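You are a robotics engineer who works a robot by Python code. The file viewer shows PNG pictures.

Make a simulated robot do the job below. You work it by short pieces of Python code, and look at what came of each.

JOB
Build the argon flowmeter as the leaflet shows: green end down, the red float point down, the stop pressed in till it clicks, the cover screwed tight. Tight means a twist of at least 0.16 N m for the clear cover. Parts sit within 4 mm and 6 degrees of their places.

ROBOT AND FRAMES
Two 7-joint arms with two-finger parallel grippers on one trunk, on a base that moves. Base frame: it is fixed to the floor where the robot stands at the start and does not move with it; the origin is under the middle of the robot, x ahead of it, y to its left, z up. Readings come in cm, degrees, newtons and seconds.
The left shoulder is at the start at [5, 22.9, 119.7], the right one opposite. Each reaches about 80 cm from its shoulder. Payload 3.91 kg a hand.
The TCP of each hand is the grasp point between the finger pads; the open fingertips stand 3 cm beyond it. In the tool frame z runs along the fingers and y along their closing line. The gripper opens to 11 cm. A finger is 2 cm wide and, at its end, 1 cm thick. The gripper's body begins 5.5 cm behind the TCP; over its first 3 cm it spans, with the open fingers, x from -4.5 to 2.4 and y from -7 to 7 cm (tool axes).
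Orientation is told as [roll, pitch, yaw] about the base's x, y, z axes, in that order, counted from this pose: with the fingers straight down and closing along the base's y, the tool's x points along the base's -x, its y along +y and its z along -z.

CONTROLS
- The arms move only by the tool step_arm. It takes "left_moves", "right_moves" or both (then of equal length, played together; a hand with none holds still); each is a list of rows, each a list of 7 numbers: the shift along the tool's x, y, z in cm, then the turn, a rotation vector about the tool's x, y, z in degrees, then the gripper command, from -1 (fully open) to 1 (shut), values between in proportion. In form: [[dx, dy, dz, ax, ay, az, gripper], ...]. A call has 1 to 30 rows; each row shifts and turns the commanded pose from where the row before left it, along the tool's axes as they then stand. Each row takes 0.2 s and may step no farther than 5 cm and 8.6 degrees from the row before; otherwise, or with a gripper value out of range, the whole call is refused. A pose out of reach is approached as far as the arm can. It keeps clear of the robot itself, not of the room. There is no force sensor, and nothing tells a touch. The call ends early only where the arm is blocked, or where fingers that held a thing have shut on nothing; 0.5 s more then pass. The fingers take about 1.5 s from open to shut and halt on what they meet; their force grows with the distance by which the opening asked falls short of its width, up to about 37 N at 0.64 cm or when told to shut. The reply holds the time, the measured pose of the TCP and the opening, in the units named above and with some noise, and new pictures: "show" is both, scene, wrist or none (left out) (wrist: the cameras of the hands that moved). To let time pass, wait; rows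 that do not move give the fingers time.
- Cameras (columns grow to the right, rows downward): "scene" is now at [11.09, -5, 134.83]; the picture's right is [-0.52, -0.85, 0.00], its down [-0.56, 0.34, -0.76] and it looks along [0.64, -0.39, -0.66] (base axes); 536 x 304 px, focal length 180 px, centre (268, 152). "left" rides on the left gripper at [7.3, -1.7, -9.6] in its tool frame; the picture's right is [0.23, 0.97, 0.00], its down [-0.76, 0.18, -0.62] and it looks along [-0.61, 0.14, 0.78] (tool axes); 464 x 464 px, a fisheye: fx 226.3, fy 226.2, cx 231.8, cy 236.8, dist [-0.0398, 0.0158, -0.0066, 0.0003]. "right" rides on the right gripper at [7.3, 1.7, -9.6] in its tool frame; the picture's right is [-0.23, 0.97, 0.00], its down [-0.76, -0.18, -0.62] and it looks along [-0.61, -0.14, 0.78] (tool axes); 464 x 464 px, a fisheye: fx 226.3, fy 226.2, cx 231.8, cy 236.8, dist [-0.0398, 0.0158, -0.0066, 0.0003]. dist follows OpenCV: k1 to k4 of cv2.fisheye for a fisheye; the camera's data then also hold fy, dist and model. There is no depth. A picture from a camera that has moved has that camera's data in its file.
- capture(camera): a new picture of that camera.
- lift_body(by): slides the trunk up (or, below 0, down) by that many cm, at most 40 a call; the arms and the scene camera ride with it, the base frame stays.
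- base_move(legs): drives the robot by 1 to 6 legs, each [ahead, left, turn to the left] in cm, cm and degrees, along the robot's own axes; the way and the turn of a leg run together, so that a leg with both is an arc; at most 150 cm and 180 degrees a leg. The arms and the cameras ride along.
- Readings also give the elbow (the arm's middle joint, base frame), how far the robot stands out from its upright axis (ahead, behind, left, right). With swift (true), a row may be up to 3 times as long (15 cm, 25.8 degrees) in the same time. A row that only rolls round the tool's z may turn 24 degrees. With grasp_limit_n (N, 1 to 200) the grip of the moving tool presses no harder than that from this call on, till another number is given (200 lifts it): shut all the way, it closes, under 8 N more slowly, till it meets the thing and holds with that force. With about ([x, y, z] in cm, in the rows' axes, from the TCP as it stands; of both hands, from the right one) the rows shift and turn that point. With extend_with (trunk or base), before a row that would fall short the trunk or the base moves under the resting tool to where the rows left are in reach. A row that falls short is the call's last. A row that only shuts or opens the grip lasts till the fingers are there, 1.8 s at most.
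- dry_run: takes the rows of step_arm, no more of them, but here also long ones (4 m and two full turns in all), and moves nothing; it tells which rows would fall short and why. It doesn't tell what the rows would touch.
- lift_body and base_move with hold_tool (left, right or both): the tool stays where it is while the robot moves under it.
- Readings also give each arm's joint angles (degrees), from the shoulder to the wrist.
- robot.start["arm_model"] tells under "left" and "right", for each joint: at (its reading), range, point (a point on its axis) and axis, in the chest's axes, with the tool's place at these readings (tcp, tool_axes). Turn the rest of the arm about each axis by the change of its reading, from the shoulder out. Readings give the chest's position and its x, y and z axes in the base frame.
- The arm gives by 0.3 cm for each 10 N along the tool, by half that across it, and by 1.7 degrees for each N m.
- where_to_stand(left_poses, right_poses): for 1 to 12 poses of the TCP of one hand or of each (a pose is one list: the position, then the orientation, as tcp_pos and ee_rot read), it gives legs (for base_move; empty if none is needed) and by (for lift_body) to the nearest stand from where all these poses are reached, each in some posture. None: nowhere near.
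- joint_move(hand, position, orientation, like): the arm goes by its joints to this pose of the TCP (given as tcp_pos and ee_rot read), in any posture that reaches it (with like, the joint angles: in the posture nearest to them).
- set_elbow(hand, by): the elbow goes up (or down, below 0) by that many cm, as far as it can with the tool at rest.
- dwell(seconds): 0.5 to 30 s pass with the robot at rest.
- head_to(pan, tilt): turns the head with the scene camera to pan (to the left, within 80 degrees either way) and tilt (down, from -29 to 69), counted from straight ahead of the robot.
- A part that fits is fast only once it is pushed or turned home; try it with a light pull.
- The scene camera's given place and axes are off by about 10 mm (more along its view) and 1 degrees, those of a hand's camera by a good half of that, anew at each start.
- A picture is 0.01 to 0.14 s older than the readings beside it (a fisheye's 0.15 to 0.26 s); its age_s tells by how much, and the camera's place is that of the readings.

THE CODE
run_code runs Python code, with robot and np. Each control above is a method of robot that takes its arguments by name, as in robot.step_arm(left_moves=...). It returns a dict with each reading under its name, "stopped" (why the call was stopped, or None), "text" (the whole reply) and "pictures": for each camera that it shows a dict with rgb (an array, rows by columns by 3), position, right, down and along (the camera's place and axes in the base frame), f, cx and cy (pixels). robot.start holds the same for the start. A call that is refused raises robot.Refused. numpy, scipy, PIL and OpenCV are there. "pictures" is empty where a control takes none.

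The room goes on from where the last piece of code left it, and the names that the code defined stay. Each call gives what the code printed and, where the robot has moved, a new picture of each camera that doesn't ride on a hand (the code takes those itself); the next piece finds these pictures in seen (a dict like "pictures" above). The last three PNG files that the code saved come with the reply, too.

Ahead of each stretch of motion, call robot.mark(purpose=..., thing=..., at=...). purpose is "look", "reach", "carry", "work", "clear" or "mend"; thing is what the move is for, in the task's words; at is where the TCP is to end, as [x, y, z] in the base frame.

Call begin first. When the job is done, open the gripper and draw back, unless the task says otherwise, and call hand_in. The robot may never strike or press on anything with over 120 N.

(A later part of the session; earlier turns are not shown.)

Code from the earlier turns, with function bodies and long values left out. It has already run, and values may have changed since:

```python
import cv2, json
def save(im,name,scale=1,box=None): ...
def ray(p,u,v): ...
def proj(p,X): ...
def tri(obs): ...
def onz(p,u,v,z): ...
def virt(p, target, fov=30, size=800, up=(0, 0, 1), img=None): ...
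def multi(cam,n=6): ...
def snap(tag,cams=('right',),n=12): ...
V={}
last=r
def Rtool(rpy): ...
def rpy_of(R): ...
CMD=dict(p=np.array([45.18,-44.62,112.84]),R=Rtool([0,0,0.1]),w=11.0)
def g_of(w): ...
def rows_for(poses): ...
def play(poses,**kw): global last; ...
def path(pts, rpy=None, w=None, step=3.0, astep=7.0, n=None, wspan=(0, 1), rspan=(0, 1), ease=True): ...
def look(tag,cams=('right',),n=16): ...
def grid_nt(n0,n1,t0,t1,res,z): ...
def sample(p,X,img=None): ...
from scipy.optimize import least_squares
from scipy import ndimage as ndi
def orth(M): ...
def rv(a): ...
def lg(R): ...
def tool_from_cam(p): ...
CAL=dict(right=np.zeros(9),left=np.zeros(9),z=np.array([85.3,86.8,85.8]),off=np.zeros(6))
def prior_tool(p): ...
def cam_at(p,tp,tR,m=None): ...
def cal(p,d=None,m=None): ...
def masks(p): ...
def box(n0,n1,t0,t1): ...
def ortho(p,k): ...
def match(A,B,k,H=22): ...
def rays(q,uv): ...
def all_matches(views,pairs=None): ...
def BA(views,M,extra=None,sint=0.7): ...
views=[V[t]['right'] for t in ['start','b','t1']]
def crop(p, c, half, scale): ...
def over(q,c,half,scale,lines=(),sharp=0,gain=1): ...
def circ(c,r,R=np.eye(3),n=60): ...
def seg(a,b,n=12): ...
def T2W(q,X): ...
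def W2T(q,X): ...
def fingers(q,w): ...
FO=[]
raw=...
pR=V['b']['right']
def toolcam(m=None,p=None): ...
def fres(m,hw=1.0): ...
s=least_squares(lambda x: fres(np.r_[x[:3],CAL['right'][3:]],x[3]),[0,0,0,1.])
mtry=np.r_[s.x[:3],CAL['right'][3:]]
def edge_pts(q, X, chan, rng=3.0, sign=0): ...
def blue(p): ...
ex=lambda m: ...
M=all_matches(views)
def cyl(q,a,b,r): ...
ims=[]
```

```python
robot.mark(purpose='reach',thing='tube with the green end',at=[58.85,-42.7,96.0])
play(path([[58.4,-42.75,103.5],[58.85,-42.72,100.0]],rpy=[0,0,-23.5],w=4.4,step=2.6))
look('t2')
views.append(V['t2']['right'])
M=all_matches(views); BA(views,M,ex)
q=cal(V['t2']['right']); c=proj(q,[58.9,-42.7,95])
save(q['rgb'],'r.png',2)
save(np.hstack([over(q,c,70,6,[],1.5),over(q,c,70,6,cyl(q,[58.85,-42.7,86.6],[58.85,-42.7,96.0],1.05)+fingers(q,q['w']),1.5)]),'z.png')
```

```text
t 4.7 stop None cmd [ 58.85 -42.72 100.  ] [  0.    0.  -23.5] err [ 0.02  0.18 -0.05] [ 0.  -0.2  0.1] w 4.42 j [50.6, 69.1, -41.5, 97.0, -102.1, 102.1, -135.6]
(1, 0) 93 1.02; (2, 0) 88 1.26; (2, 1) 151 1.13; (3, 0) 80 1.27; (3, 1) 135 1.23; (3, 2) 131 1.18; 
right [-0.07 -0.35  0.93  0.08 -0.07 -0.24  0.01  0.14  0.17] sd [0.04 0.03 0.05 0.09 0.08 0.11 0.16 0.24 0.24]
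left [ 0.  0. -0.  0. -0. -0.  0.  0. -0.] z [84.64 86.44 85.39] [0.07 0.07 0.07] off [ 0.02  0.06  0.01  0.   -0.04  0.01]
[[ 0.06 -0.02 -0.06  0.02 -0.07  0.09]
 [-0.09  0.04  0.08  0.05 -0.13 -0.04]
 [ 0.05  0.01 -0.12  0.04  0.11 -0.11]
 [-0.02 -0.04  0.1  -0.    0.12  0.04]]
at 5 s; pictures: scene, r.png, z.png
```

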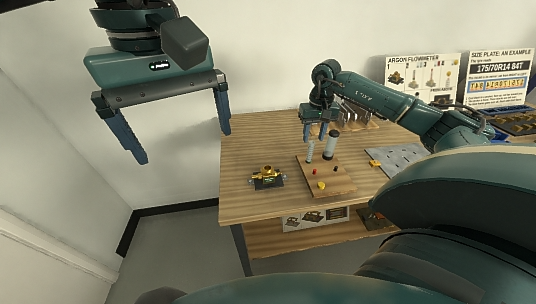

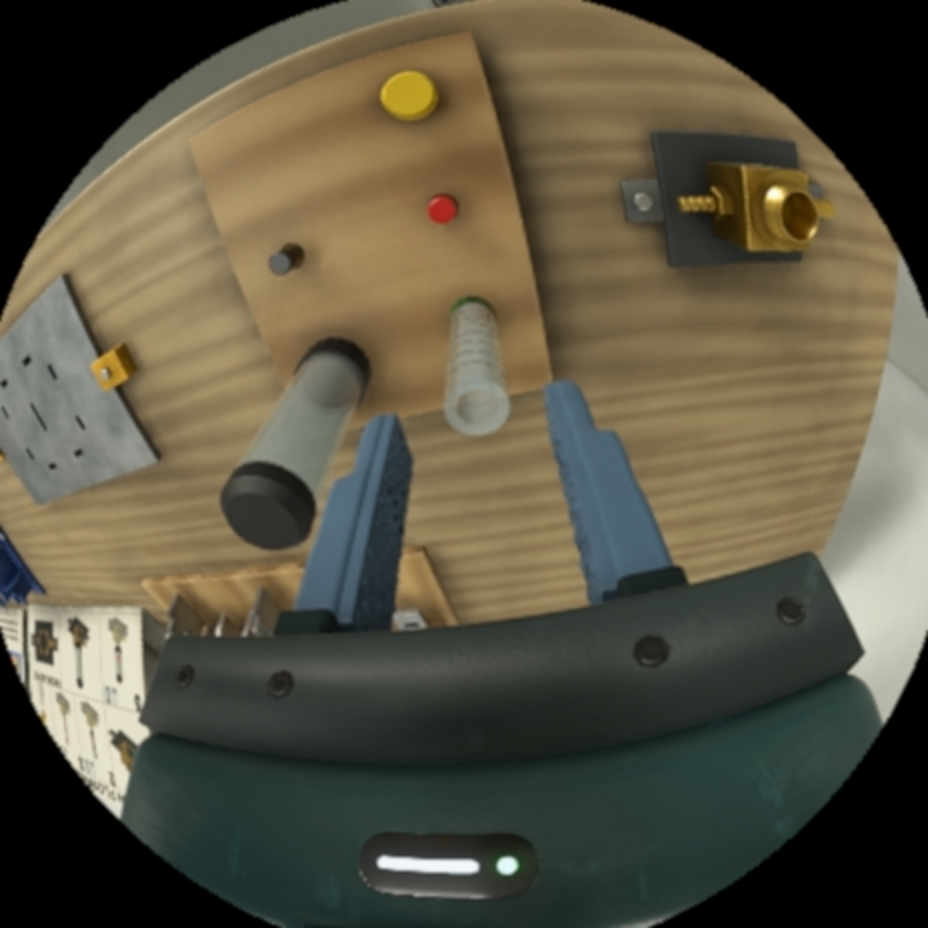

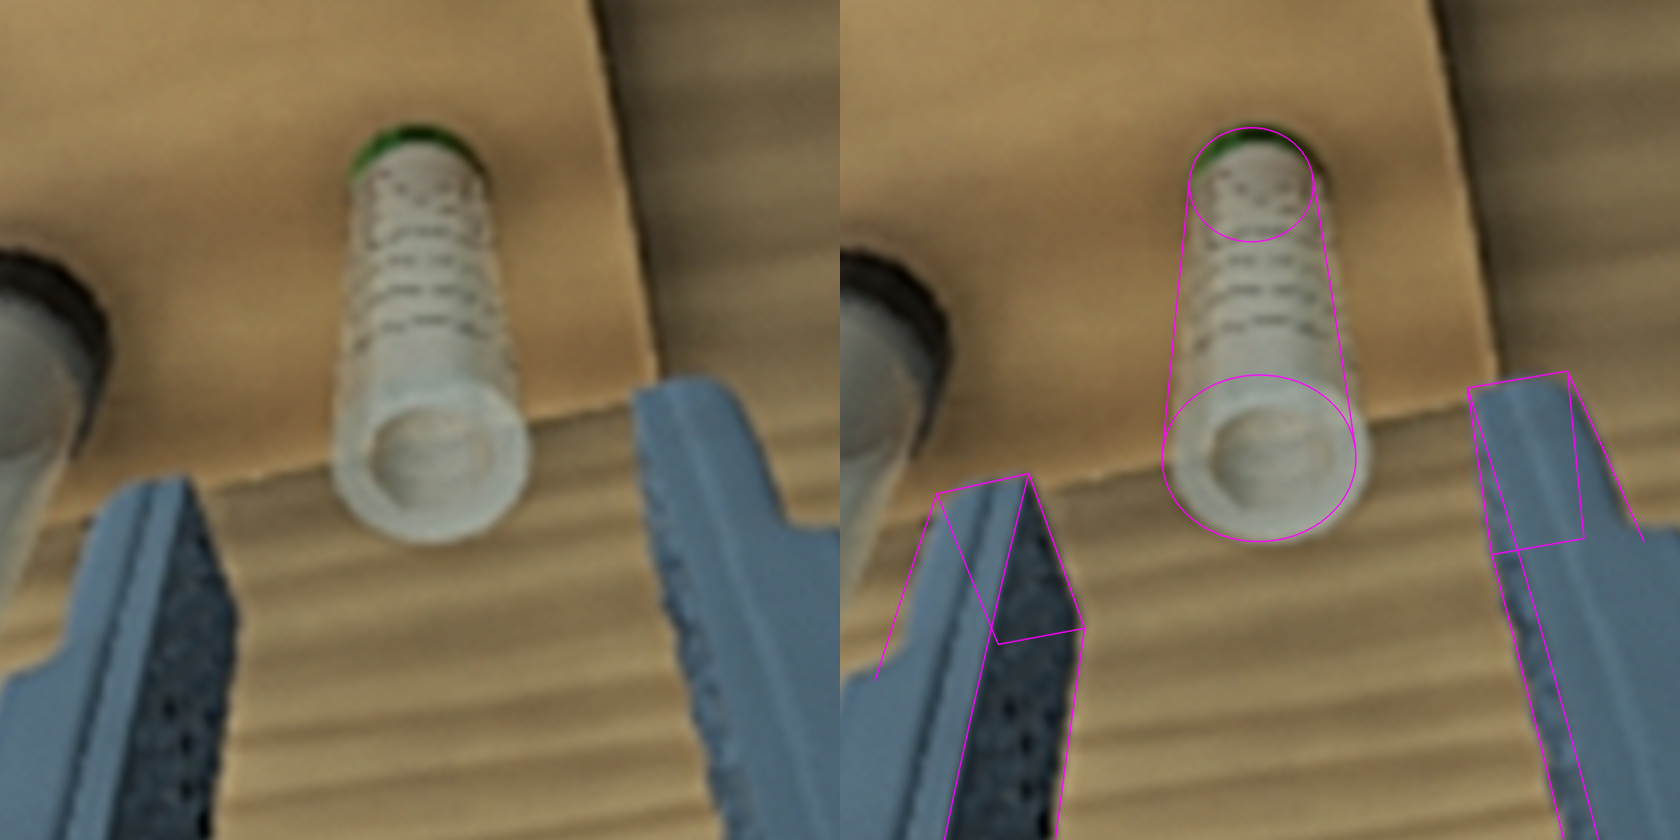

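```python
def arc(q,c,r,a0,a1,ax=(0,0,1),n=24):
    # arc of a circle; angle 0 points to the camera
    c=np.array(c,float); ax=np.array(ax,float); ax/=np.linalg.norm(ax); d=q['position']-c; d-=ax*(d@ax); e1=d/np.linalg.norm(d); e2=np.cross(ax,e1)
    a=np.radians(np.linspace(a0,a1,n))[:,None]; return c+r*(np.cos(a)*e1+np.sin(a)*e2)
CH=dict(B=[0,0,1],R=[1,0,0],G=[0,1,0],Y=[.33,.33,.33],BR=[-.5,0,1],RG=[1,-1,0],YB=[.5,.5,-1])
def fit(model,x0,qs,rngs=(3,2,1.2,1.2),prior=None,gmin=2.5,quiet=False):
    x=np.array(x0,float)
    for rng in rngs:
        E=[[edge_pts(q,X,q['rgb'].astype(float)@np.array(CH[ch]),rng,sg) for X,ch,sg in model(x,q)] for q in qs]
        def f(x):
            res=[]
            for q,Eq in zip(qs,E):
                for (X,ch,sg),(uv,nr,g,o) in zip(model(x,q),Eq):
                    ok=(g>gmin)&(np.abs(o)<rng-0.05); res.append((((proj(q,X)-uv)*nr).sum(1))[ok])
            if prior is not None: res.append(np.atleast_1d(prior(x)))
            return np.concatenate(res)
        s=least_squares(f,x,loss='soft_l1',f_scale=0.3); x=s.x
    if not quiet: print('fit',x,'sd',np.sqrt(np.diag(np.linalg.pinv(s.jac.T@s.jac)))*0.5,'n',len(s.fun),'mad %.2f'%np.median(np.abs(s.fun)))
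    return x
def show(model,x,qs,ctr,halfcm,size=420,name='z.png',extra=None):
    ims=[]
    for q in qs:
        cc=ctr(q) if callable(ctr) else np.array(ctr,float)
        c=proj(q,cc); half=halfcm/np.linalg.norm(q['position']-cc)*q['f']; sc=(size+.5)/2/half
        ims.append(np.vstack([over(q,c,half,sc,[],1.2),over(q,c,half,sc,[m[0] for m in model(x,q)]+(extra(q) if extra else []),1.2)]))
    save(np.hstack(ims),name)
def m_tube(x,q):
    top=x[:3]; bot=np.array([x[4],x[5],87.6]); c=cyl(q,bot,top,x[3])
    return [(c[0],'BR',0),(c[1],'BR',0),(arc(q,top,x[3],90,270,top-bot),'B',0)]
qs=[cal(p) for p in views]
xt=fit(m_tube,[58.9,-42.6,95.9,1.05,58.9,-42.6],qs)
fit(m_tube,xt,qs[1:]);fit(m_tube,xt,qs[2:])
show(m_tube,xt,qs,[58.9,-42.6,92.5],4)
print(W2T(qs[-1],xt[:3]),W2T(qs[-1],[xt[4],xt[5],87.6]),qs[-1]['tp'],rpy_of(qs[-1]['tR']))
sv=multi('scene',16); save(sv['rgb'],'leaf.png',10,(375,45,475,125))
```

```text
fit [ 59.03 -42.68  95.84   1.05  58.94 -42.64] sd [0.03 0.01 0.04 0.01 0.06 0.03] n 256 mad 0.29
fit [ 59.01 -42.67  95.86   1.06  58.99 -42.67] sd [0.03 0.01 0.05 0.01 0.06 0.03] n 191 mad 0.21
fit [ 59.02 -42.67  95.83   1.07  59.   -42.67] sd [0.04 0.02 0.07 0.01 0.06 0.04] n 128 mad 0.19
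[-0.18  0.04  4.27] [-0.07  0.04 12.51] [ 58.85 -42.63 100.11] [ -0.07  -0.08 -23.42]
at 5 s; pictures: z.png, leaf.png
```

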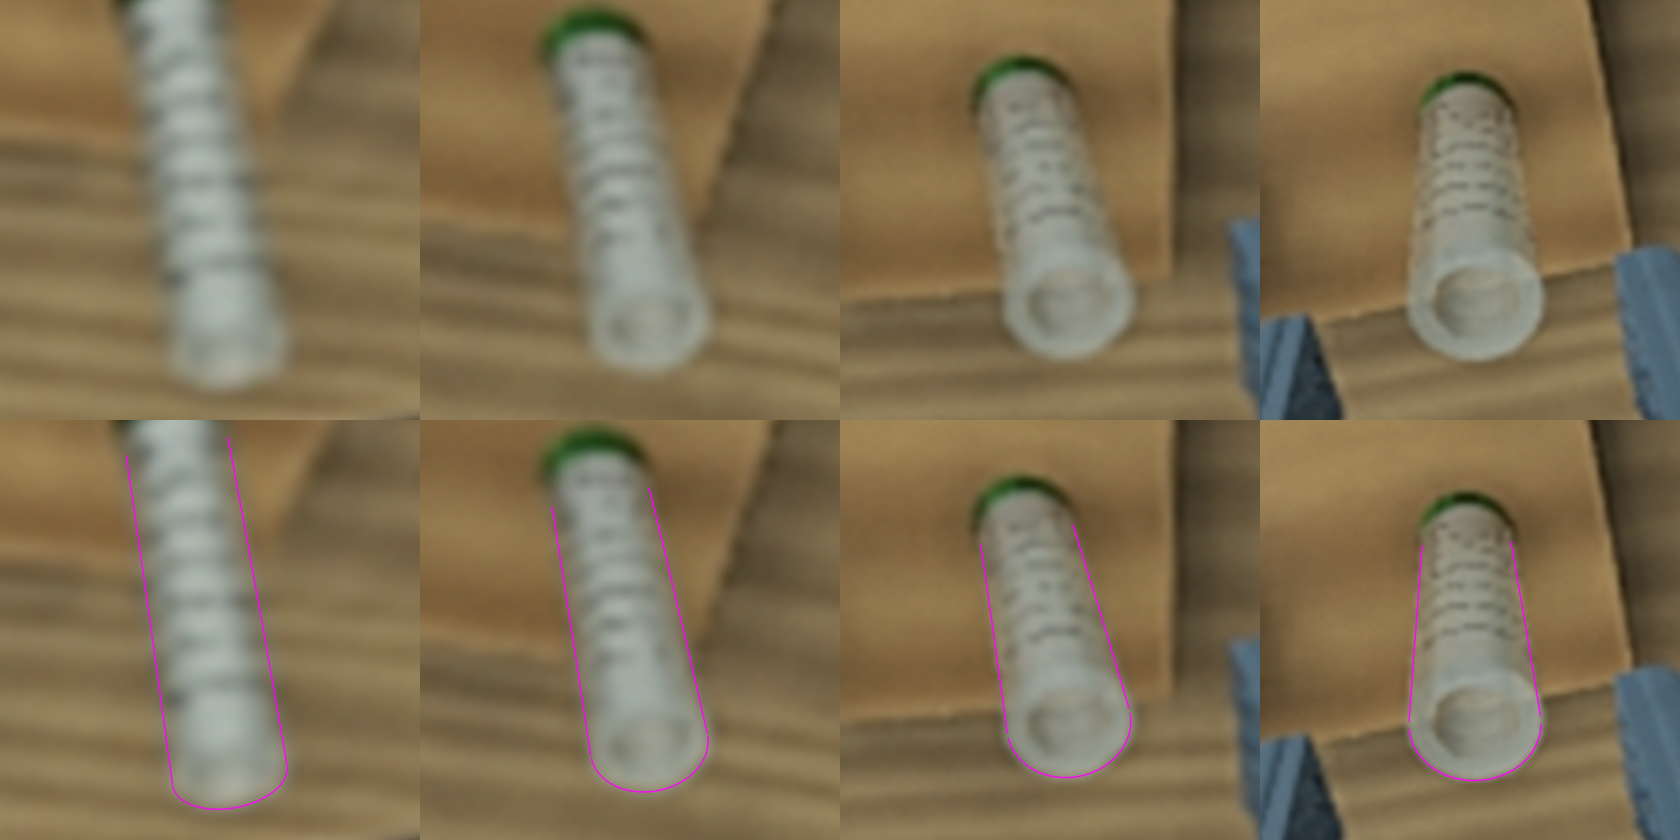

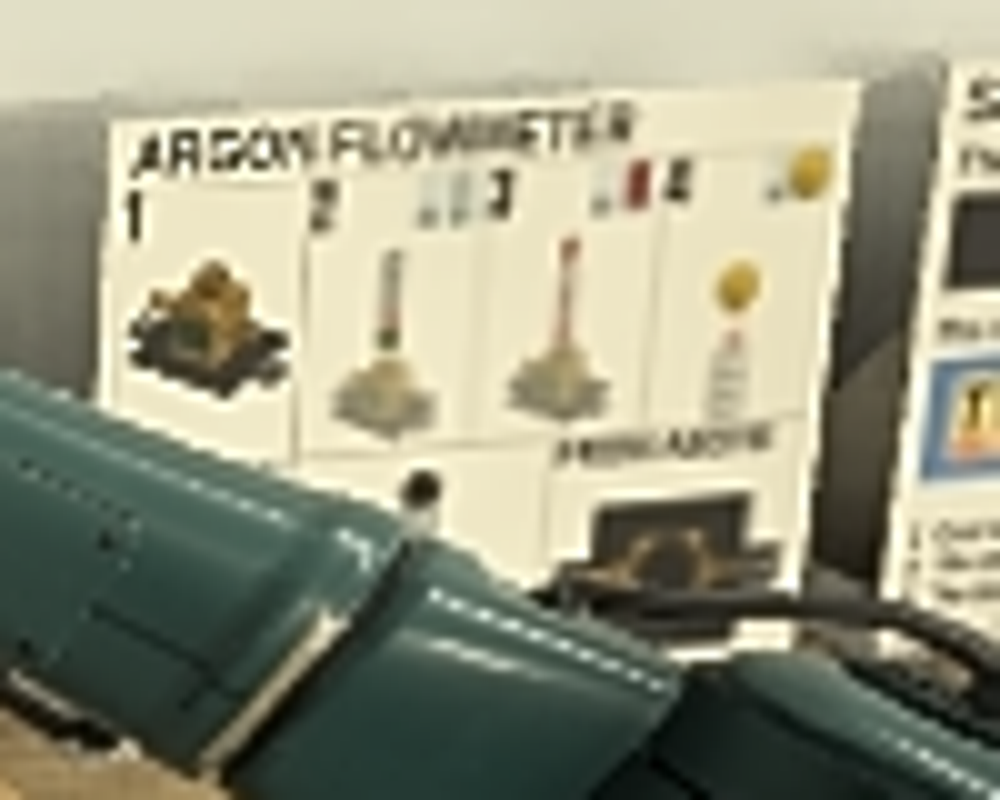

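```python
OFF=np.array([0.02,0.07,0.02])
def hold(w,n=1): return [(CMD['p'].copy(),CMD['R'].copy(),w)]*n
ps=path([np.array([59.0,-42.67,95.6])-OFF],w=3.4,step=1.6)
ps+=[(ps[-1][0],ps[-1][1],0.0)]
play(ps,grasp_limit_n=20)
look('t3')
views.append(V['t3']['right'])
M=all_matches(views); BA(views,M,ex)
qs=[cal(p) for p in views]
xt=fit(m_tube,xt,qs[1:4])
q=qs[-1]; c=proj(q,[58.9,-42.7,93])
save(np.hstack([over(q,c,70,6,[],1.5),over(q,c,70,6,[m[0] for m in m_tube(xt,q)]+fingers(q,q['w']),1.5)]),'z.png')
def m_sock(x,q): return [(circ(x[:3],x[3]),'R',0)]
print(tri([(qs[0],696/2,537/2),(qs[2],761/2,297/2),(qs[3],800/2,215/2)]))
X=tri([(qs[0],696/2,537/2),(qs[2],761/2,297/2),(qs[3],800/2,215/2)])[0]
show(m_sock,np.r_[X,1.15],[qs[i] for i in (0,2,3,4)],X,3.5,name='z2.png')
```

```text
t 6.8 stop None cmd [ 58.98 -42.74  95.58] [  0.    0.  -23.5] err [ 0.09 -0.11 -0.1 ] [ 0.  -0.1  0.1] w 2.15 j [45.9, 68.7, -43.5, 95.6, -104.3, 95.7, -136.6]
(1, 0) 93 1.09; (2, 0) 87 1.17; (2, 1) 151 1.11; (3, 0) 80 1.35; (3, 1) 139 1.21; (3, 2) 133 1.18; (4, 0) 65 1.3; (4, 1) 104 1.06; (4, 2) 101 1.28; (4, 3) 116 1.12; 
right [-0.07 -0.36  0.93  0.04 -0.03 -0.24  0.1   0.18 -0.09] sd [0.04 0.03 0.05 0.08 0.07 0.1  0.13 0.23 0.2 ]
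left [ 0.  0. -0.  0. -0.  0. -0.  0. -0.] z [84.73 86.53 85.46] [0.06 0.06 0.06] off [ 0.03  0.03 -0.01 -0.01 -0.05  0.01]
[[ 0.11 -0.02 -0.06  0.03 -0.07  0.09]
 [-0.08  0.03  0.09  0.08 -0.12 -0.05]
 [ 0.04  0.   -0.1   0.07  0.12 -0.12]
 [-0.04 -0.04  0.14  0.01  0.13  0.02]
 [-0.03  0.02 -0.06 -0.1   0.    0.03]]
fit [ 58.99 -42.67  95.9    1.06  58.96 -42.66] sd [0.03 0.01 0.04 0.01 0.06 0.03] n 192 mad 0.20
(array([ 61.08, -25.74,  90.91]), [0.09, 0.12, 0.04])
at 7 s; pictures: scene, z.png, z2.png
```

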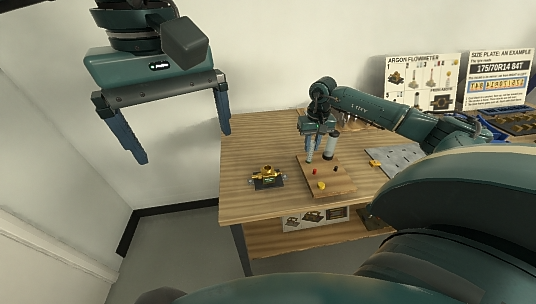

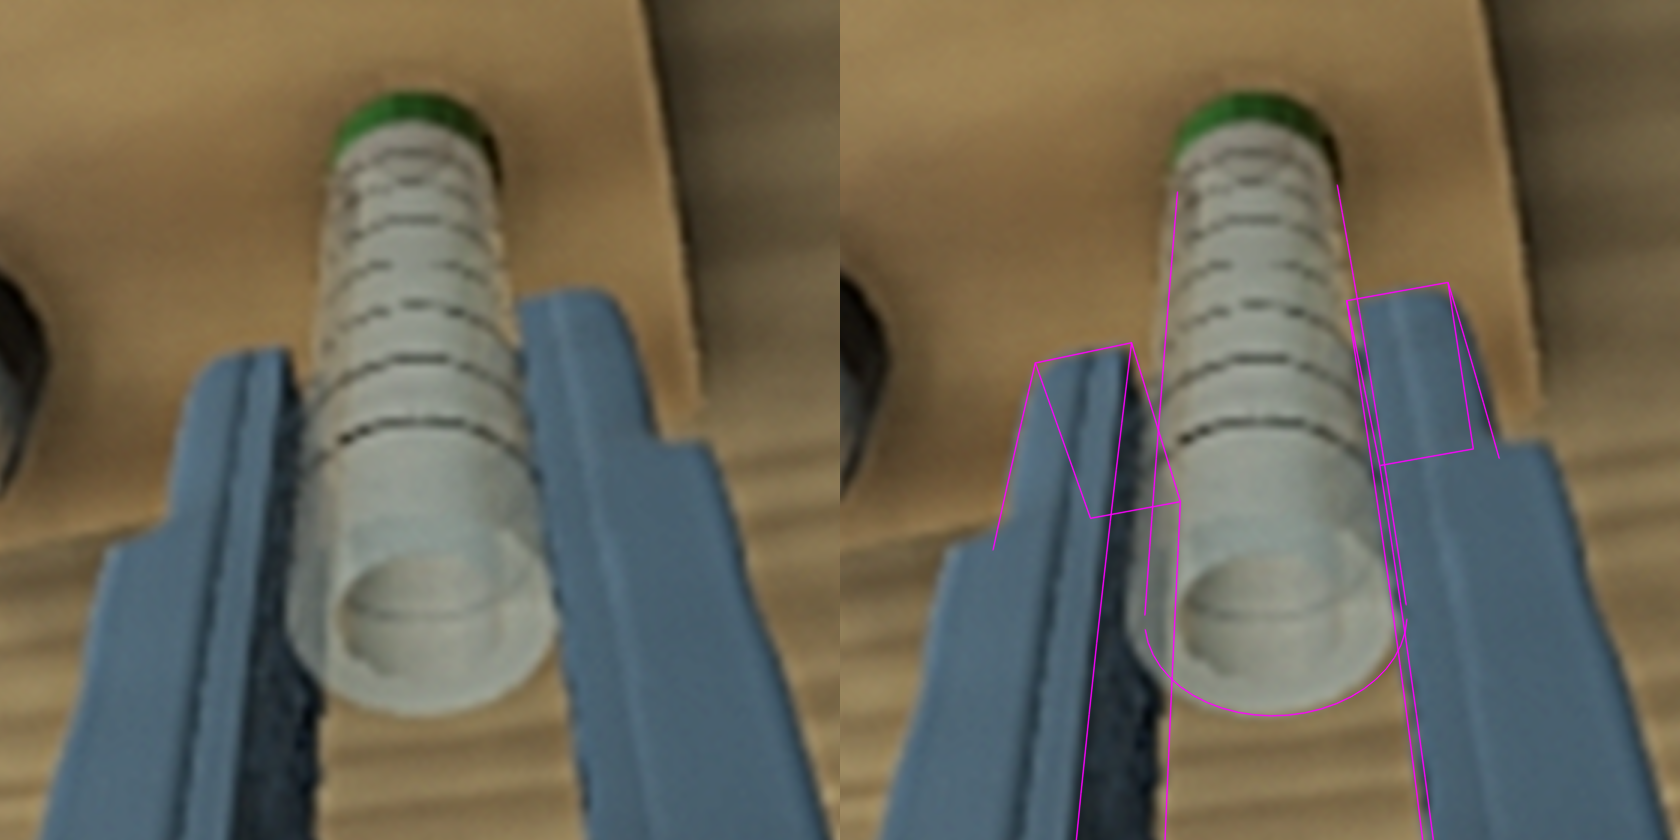

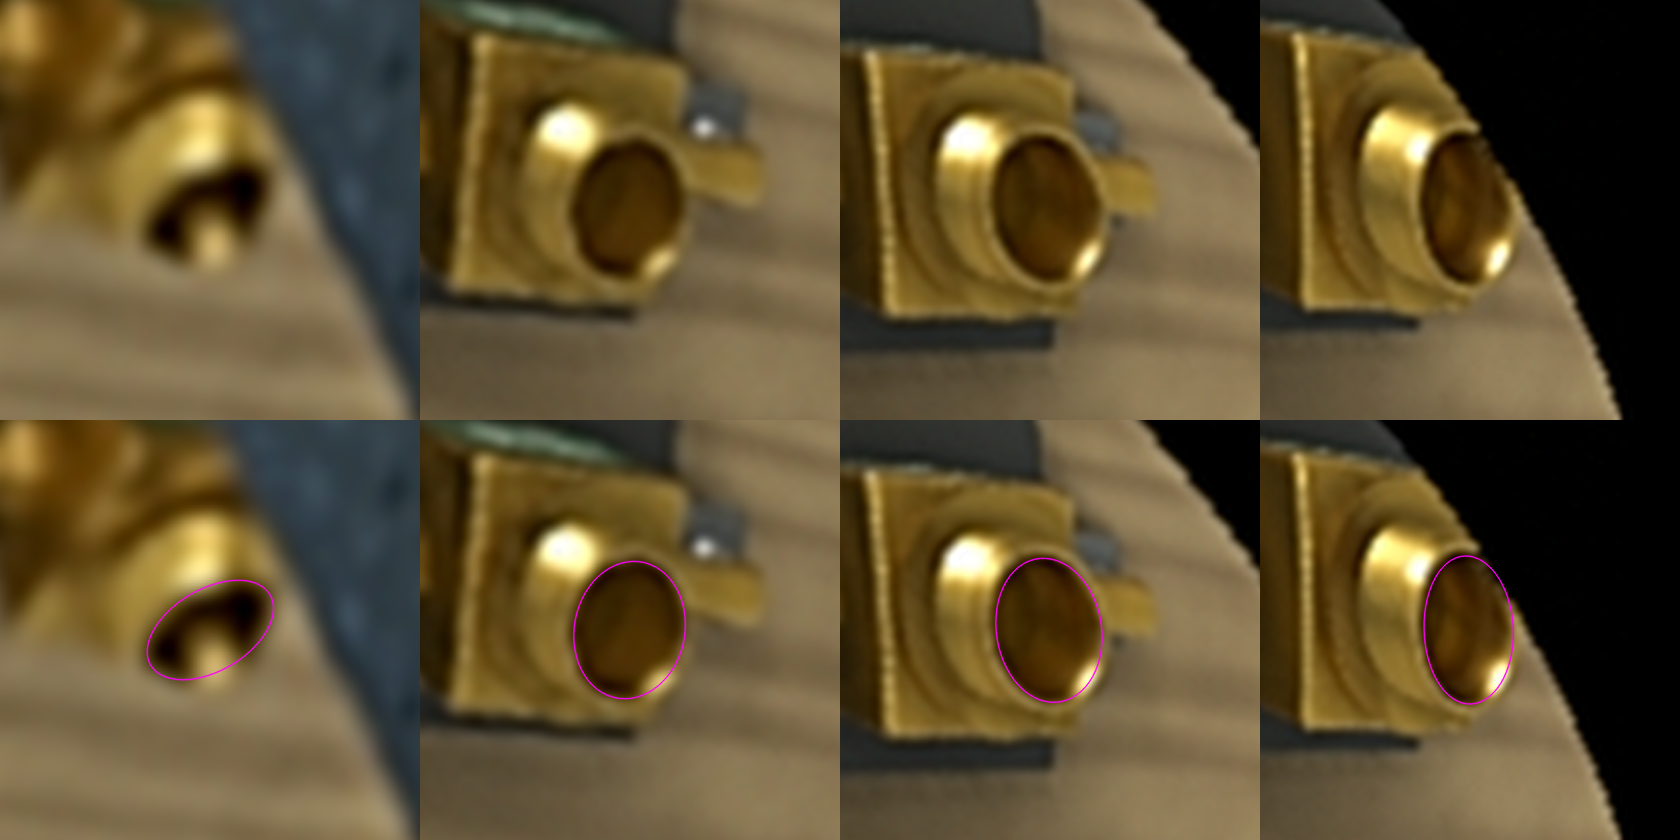

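```python
def chain(*specs):
    sv=dict(CMD); out=[]
    for pts,kw in specs:
        ps=path(pts,**kw); out+=ps; CMD.update(p=ps[-1][0],R=ps[-1][1],w=ps[-1][2])
    CMD.update(sv); return out
Z=np.array([0,0,1.])
robot.mark(purpose='carry',thing='tube with the green end',at=[61.1,-25.75,99.5])
p0=CMD['p'].copy(); tgt=np.array([60.6,-29.3,104.0])
ps=chain(([p0+2.6*Z],dict(n=3,ease=False)),([p0+8.5*Z,[59.3,-39.5,104.6],tgt],dict(step=3)))
play(ps)
look('t4',('right','left'))
views.append(V['t4']['right'])
M=all_matches(views); BA(views,M,ex)
qs=[cal(p) for p in views]
q=qs[-1]; save(q['rgb'],'r.png',2)
def m_sock(x,q): return [(arc(q,x[:3],x[3],-110,110),'R',0)]
xs=fit(m_sock,np.r_[X,1.2],[qs[i] for i in (2,3,5)])
show(m_sock,xs,[qs[i] for i in (2,3,5)],xs[:3],5,size=550)
save(V['t4']['left']['rgb'],'l.png',7,(20,110,170,250))
```

```text
t 9.6 stop None cmd [ 60.6 -29.3 104. ] [  0.    0.  -23.5] err [-0.19 -0.09 -0.48] [ 0.  -0.1  0.1] w 2.14 j [72.6, 57.0, -61.8, 103.5, -96.4, 105.1, -113.2]
(1, 0) 94 1.03; (2, 0) 87 1.23; (2, 1) 150 1.2; (3, 0) 79 1.31; (3, 1) 137 1.24; (3, 2) 131 1.19; (4, 0) 63 1.3; (4, 1) 102 1.09; (4, 2) 98 1.25; (4, 3) 112 1.11; (5, 0) 59 1.47; (5, 1) 103 1.28; (5, 2) 113 1.05; (5, 3) 91 1.35; (5, 4) 73 1.33; 
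right [-0.06 -0.36  0.94  0.09 -0.11 -0.27 -0.1   0.03  0.08] sd [0.04 0.02 0.05 0.06 0.06 0.08 0.1  0.18 0.14]
left [ 0.  0.  0. -0.  0.  0. -0. -0.  0.] z [84.69 86.48 85.43] [0.06 0.06 0.06] off [-0.    0.01 -0.07 -0.01 -0.06  0.02]
[[ 0.08 -0.03 -0.09  0.04 -0.05  0.07]
 [-0.11  0.02  0.06  0.1  -0.14 -0.04]
 [ 0.02  0.   -0.11  0.1   0.11 -0.12]
 [-0.04 -0.03  0.12  0.06  0.13  0.02]
 [-0.03  0.03 -0.09 -0.05  0.    0.03]
 [ 0.06  0.01  0.12 -0.13  0.05  0.02]]
fit [ 61.02 -25.74  90.88   1.18] sd [0.02 0.02 0.04 0.01] n 71 mad 0.12
at 10 s; pictures: scene, r.png, z.png, l.png
```

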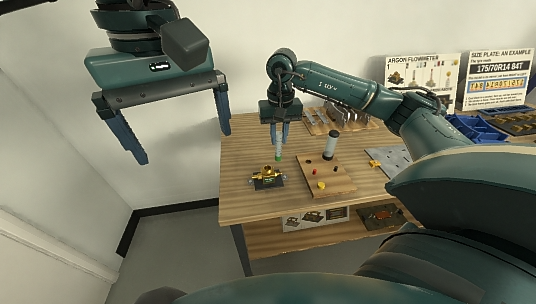

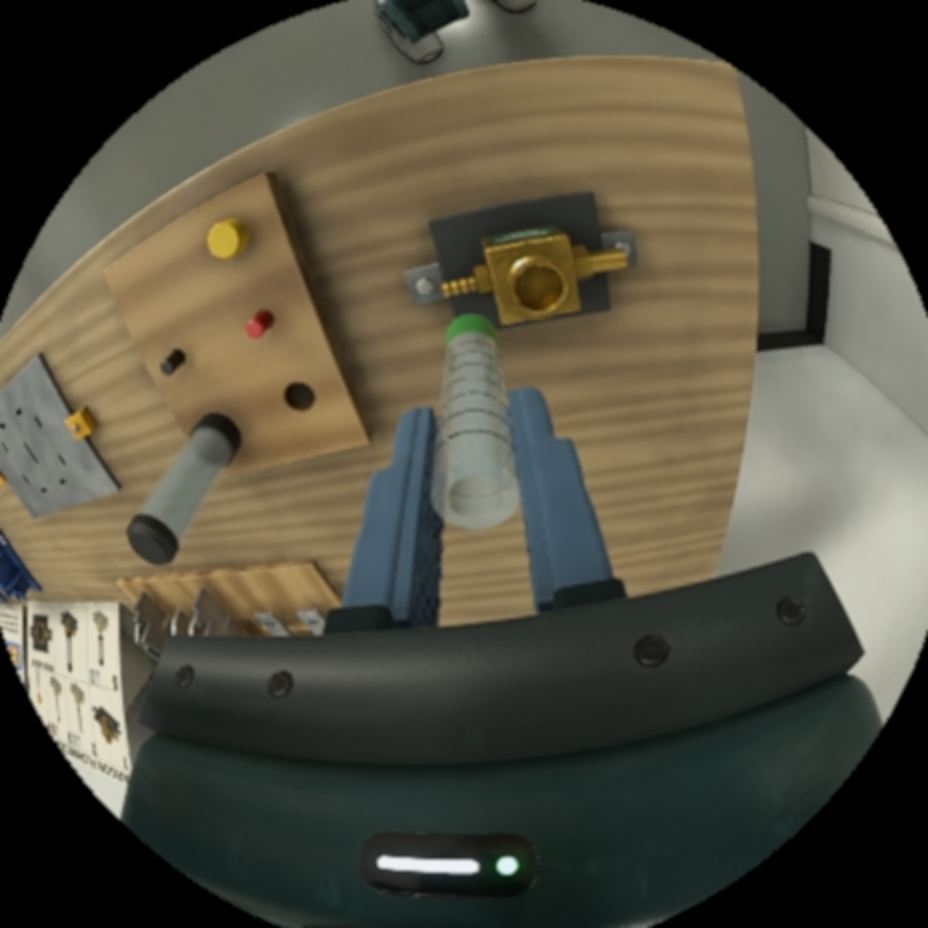

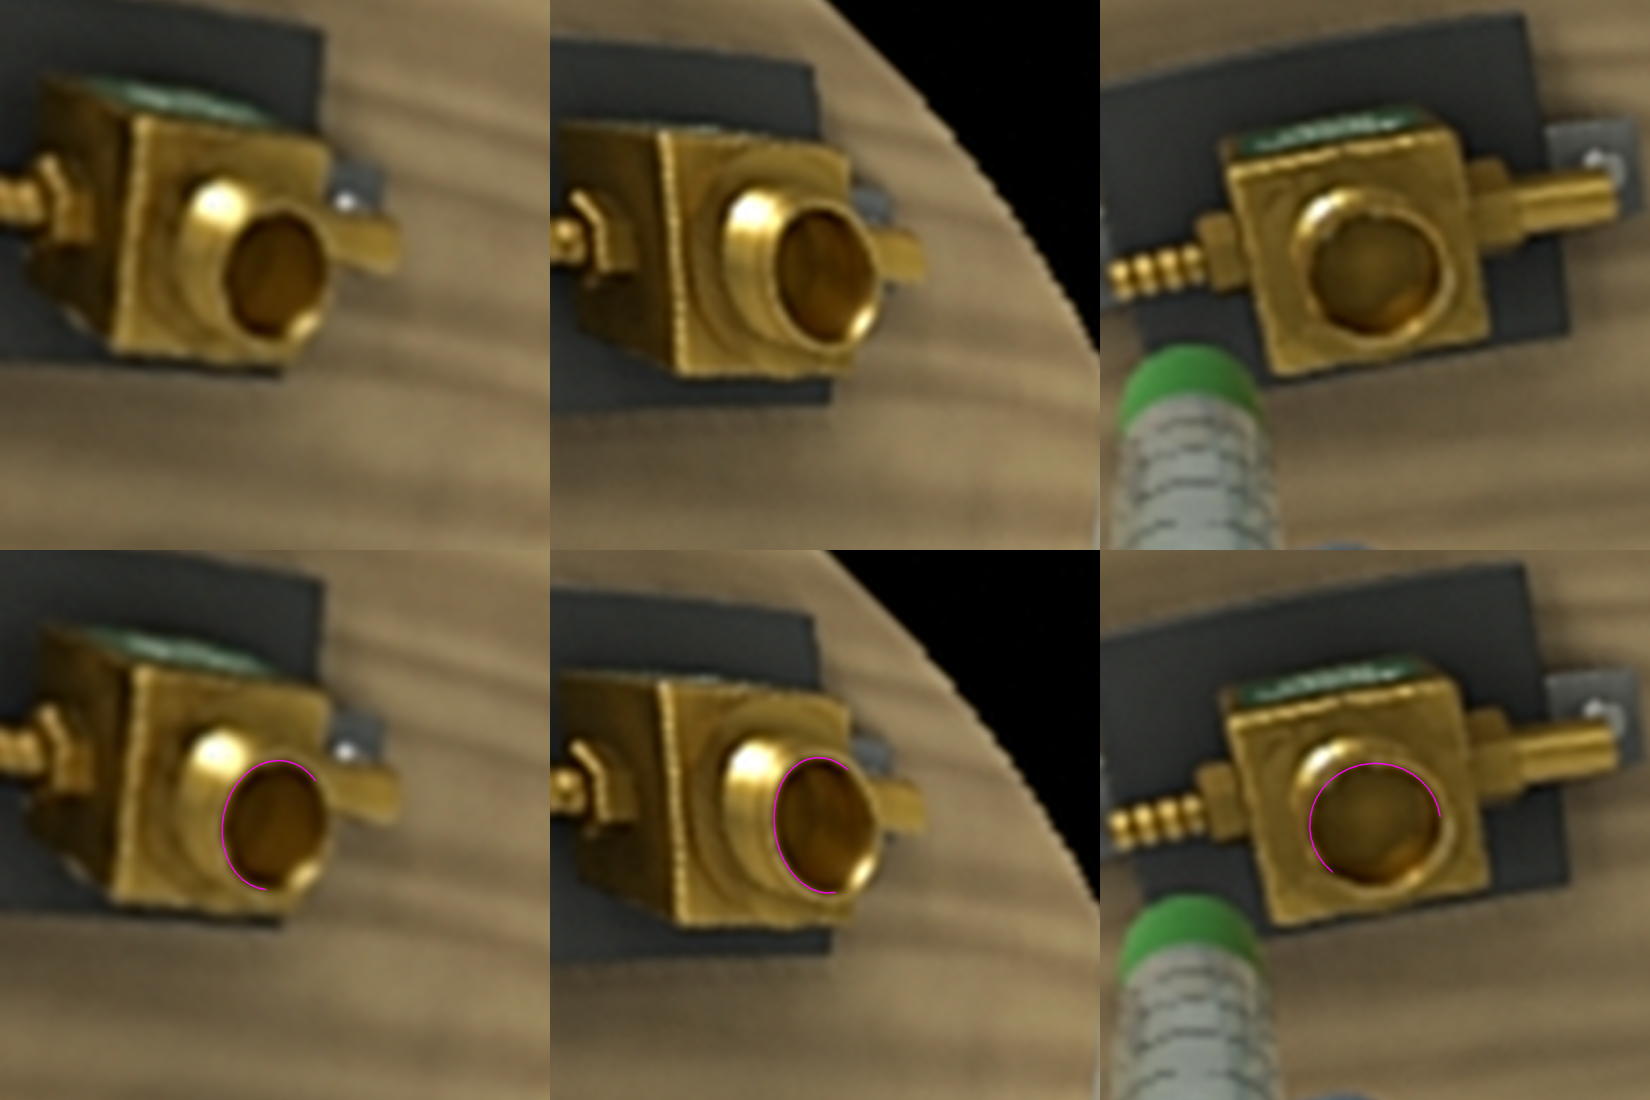

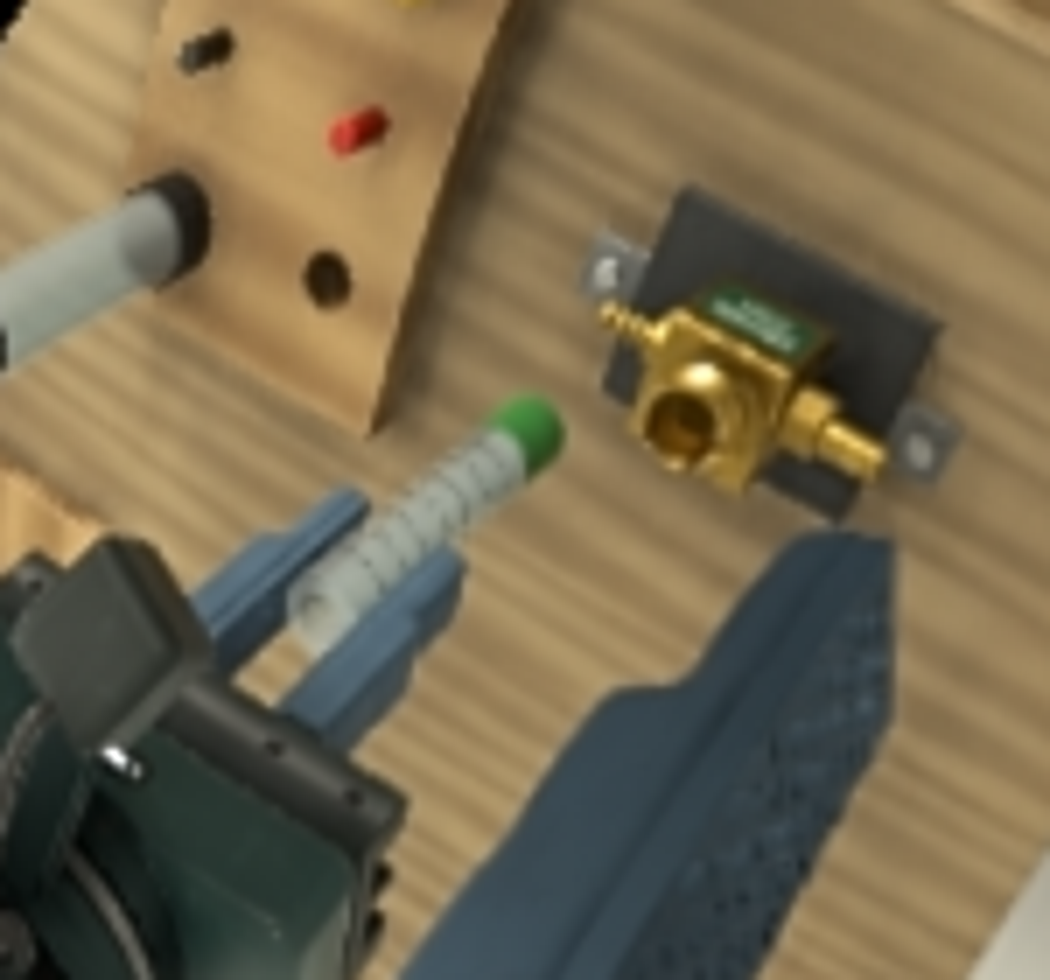

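```python
print(last['text'])
for t in ['t1','t2','t3','t4']:
    p=V[t]['right']; print(t,tool_from_cam(p)[0]-p['cp'],p['mp']-p['cp'],cal(p)['tp']-p['cp'])
look('t4b',('right','left'))
p=V['t4b']['right']; print(tool_from_cam(p)[0]-p['cp'],np.abs(p['rgb'].astype(float)-V['t4']['right']['rgb']).max())
for p in views: p['touch']=True
views+= [V['start']['left'],V['t4']['left']]
for it in range(2):
    M=all_matches(views); BA(views,M,ex)
qR=cal(V['t4']['right']); qL=cal(V['t4']['left'])
xs=fit(m_sock,xs,[cal(V[t]['right']) for t in('t1','t2','t4')]+[qL])
xt=fit(m_tube,xt,[cal(V[t]['right']) for t in('b','t1','t2')])
def m_held(x,q):
    top=T2W(qR,[x[0],x[1],x[2]]); bot=T2W(qR,[x[3],x[4],x[5]]); ax=(top-bot)/np.linalg.norm(top-bot)
    c=cyl(q,bot+2.2*ax,bot+5.5*ax,1.06); g=cyl(q,bot+.2*ax,bot+1.6*ax,x[6])
    out=[(c[0],'BR',0),(c[1],'BR',0),(g[0][::3],'RG',0),(g[1][::3],'RG',0),(arc(q,bot,x[6],-85,85,ax),'RG',0)]
    if q['cam']=='right': out.append((arc(q,top,1.06,110,250,ax),'B',0))
    return out
xh=fit(m_held,[0,0,-.35,0,0,10.4,1.06],[qR,qL],prior=lambda x:(x[2]+0.37)/0.1)
show(m_held,xh,[qR,qL],T2W(qR,[0,0,6]),6,size=700)
print(qR['tp'],rpy_of(qR['tR']),T2W(qR,xh[3:6]))
```

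```text
clock: 9.6
left_tcp_pos: [50.1, -4.83, 120.75]
left_ee_rot: [-0.1, 0.0, 0.1]
left_width: 11.0
left_joint angles: [111.2, 5.5, -75.9, 91.4, -67.8, 104.6, -88.6]
left_elbow: [48.64, 23.88, 131.38]
right_tcp_pos: [60.41, -29.39, 103.52]
right_ee_rot: [0.0, -0.1, -23.4]
right_width: 2.14
right_joint angles: [72.6, 57.0, -61.8, 103.5, -96.4, 105.1, -113.2]
right_elbow: [38.0, -47.8, 114.92]
right joints allow a turn about the tool's z of: [280.0, -60.0]
trunk travel left (down, up): [-41.7, 8.6]
robot x, y, heading: [15.14, 0.15, 0.2]
stands out: [50.1, 29.5, 29.5, 55.1]
chest position: [15.07, -0.11, 119.68]
chest axes: [[1.0, 0.0021, 0.0], [-0.0021, 1.0, 0.0001], [0.0, -0.0001, 1.0]]
head pan, tilt: [-31.5, 41.0]
t1 [ 0.06  0.13 -0.  ] [0.1  0.03 0.01] [ 0.1   0.08 -0.11]
t2 [0.02 0.06 0.06] [ 0.02  0.18 -0.05] [-0.01  0.09  0.13]
t3 [ 0.09 -0.04 -0.02] [ 0.09 -0.11 -0.1 ] [ 0.06 -0.05 -0.15]
t4 [-0.09 -0.11 -0.3 ] [-0.19 -0.09 -0.48] [-0.08 -0.09 -0.27]
[-0.09 -0.11 -0.3 ] 2.0
(1, 0) 93 1.08; (2, 0) 87 1.18; (2, 1) 151 1.15; (3, 0) 80 1.33; (3, 1) 139 1.27; (3, 2) 133 1.16; (4, 0) 63 1.19; (4, 1) 103 1.11; (4, 2) 99 1.14; (4, 3) 113 1.11; (5, 0) 66 1.28; (5, 1) 110 1.39; (5, 2) 121 1.26; (5, 3) 104 1.37; (5, 4) 83 1.48; (6, 0) 8 22.51; (6, 1) 9 10.51; (6, 2) 12 16.72; (6, 3) 8 9.98; (6, 4) 4 17.93; (7, 0) 5 6.86; (7, 1) 12 6.47; (7, 2) 12 7.09; (7, 5) 15 5.75; (7, 6) 31 2.22; 
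right [-0.09 -0.36  0.95  0.12 -0.01 -0.26  0.08  0.07 -0.03] sd [0.04 0.02 0.05 0.07 0.06 0.09 0.11 0.2  0.16]
left [ 1.59  0.62 -0.09  0.37 -0.75  0.24 -0.77 -0.42 -0.51] z [84.69 86.49 85.42] [0.06 0.06 0.06] off [ 0.  0. -0.  0. -0. -0.]
[[ 0.11 -0.03 -0.06  0.07 -0.06  0.07]
 [-0.08  0.03  0.07  0.12 -0.12 -0.05]
 [ 0.03  0.01 -0.12  0.1   0.11 -0.12]
 [-0.05 -0.03  0.11  0.04  0.11  0.03]
 [-0.04  0.02 -0.09 -0.07 -0.03  0.04]
 [ 0.06 -0.01  0.09 -0.17  0.04  0.01]
 [-0.06  0.03 -0.13  0.09  0.18 -0.03]
 [-0.   -0.    0.14 -0.15 -0.31 -0.02]]
(1, 0) 94 1.04; (2, 0) 86 1.24; (2, 1) 149 1.16; (3, 0) 80 1.34; (3, 1) 138 1.22; (3, 2) 132 1.17; (4, 0) 63 1.31; (4, 1) 102 1.19; (4, 2) 98 1.22; (4, 3) 112 1.08; (5, 0) 66 1.29; (5, 1) 109 1.34; (5, 2) 121 1.29; (5, 3) 104 1.41; (5, 4) 82 1.5; (6, 0) 19 1.69; (6, 1) 41 2.25; (6, 2) 34 2.64; (6, 3) 28 2.56; (6, 4) 16 1.62; (6, 5) 28 1.29; (7, 0) 11 2.21; (7, 1) 21 1.78; (7, 2) 23 1.89; (7, 3) 12 1.49; (7, 4) 11 1.68; (7, 5) 27 1.73; (7, 6) 32 0.78; 
right [-0.06 -0.36  0.93  0.14 -0.08 -0.32 -0.01  0.08  0.13] sd [0.04 0.02 0.05 0.07 0.06 0.09 0.11 0.2  0.15]
left [ 0.08 -0.14  0.46 -0.07  0.68  0.09 -0.02  0.57  0.01] z [84.69 86.48 85.43] [0.06 0.06 0.06] off [-0. -0.  0.  0.  0. -0.]
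[[ 0.08 -0.03 -0.06  0.05 -0.05  0.06]
 [-0.09  0.03  0.07  0.1  -0.12 -0.05]
 [ 0.03  0.01 -0.12  0.1   0.1  -0.11]
 [-0.04 -0.03  0.12  0.05  0.11  0.04]
 [-0.03  0.02 -0.09 -0.06 -0.03  0.05]
 [ 0.05  0.01  0.09 -0.16  0.03  0.02]
 [ 0.02  0.01 -0.05  0.07 -0.01  0.02]
 [-0.03 -0.02  0.03 -0.05  0.08 -0.03]]
fit [ 60.98 -25.76  90.9    1.18] sd [0.02 0.01 0.03 0.01] n 95 mad 0.20
fit [ 58.99 -42.66  95.88   1.06  58.97 -42.66] sd [0.03 0.01 0.04 0.01 0.06 0.03] n 191 mad 0.20
fit [ 0.16 -0.   -0.49  0.23  0.01  9.81  1.11] sd [0.14 0.03 0.12 0.04 0.01 0.08 0.02] n 170 mad 0.21
[ 60.51 -29.39 103.7 ] [ -0.14  -0.18 -23.43] [ 60.32 -29.33  93.89]
at 10 s; pictures: z.png
```

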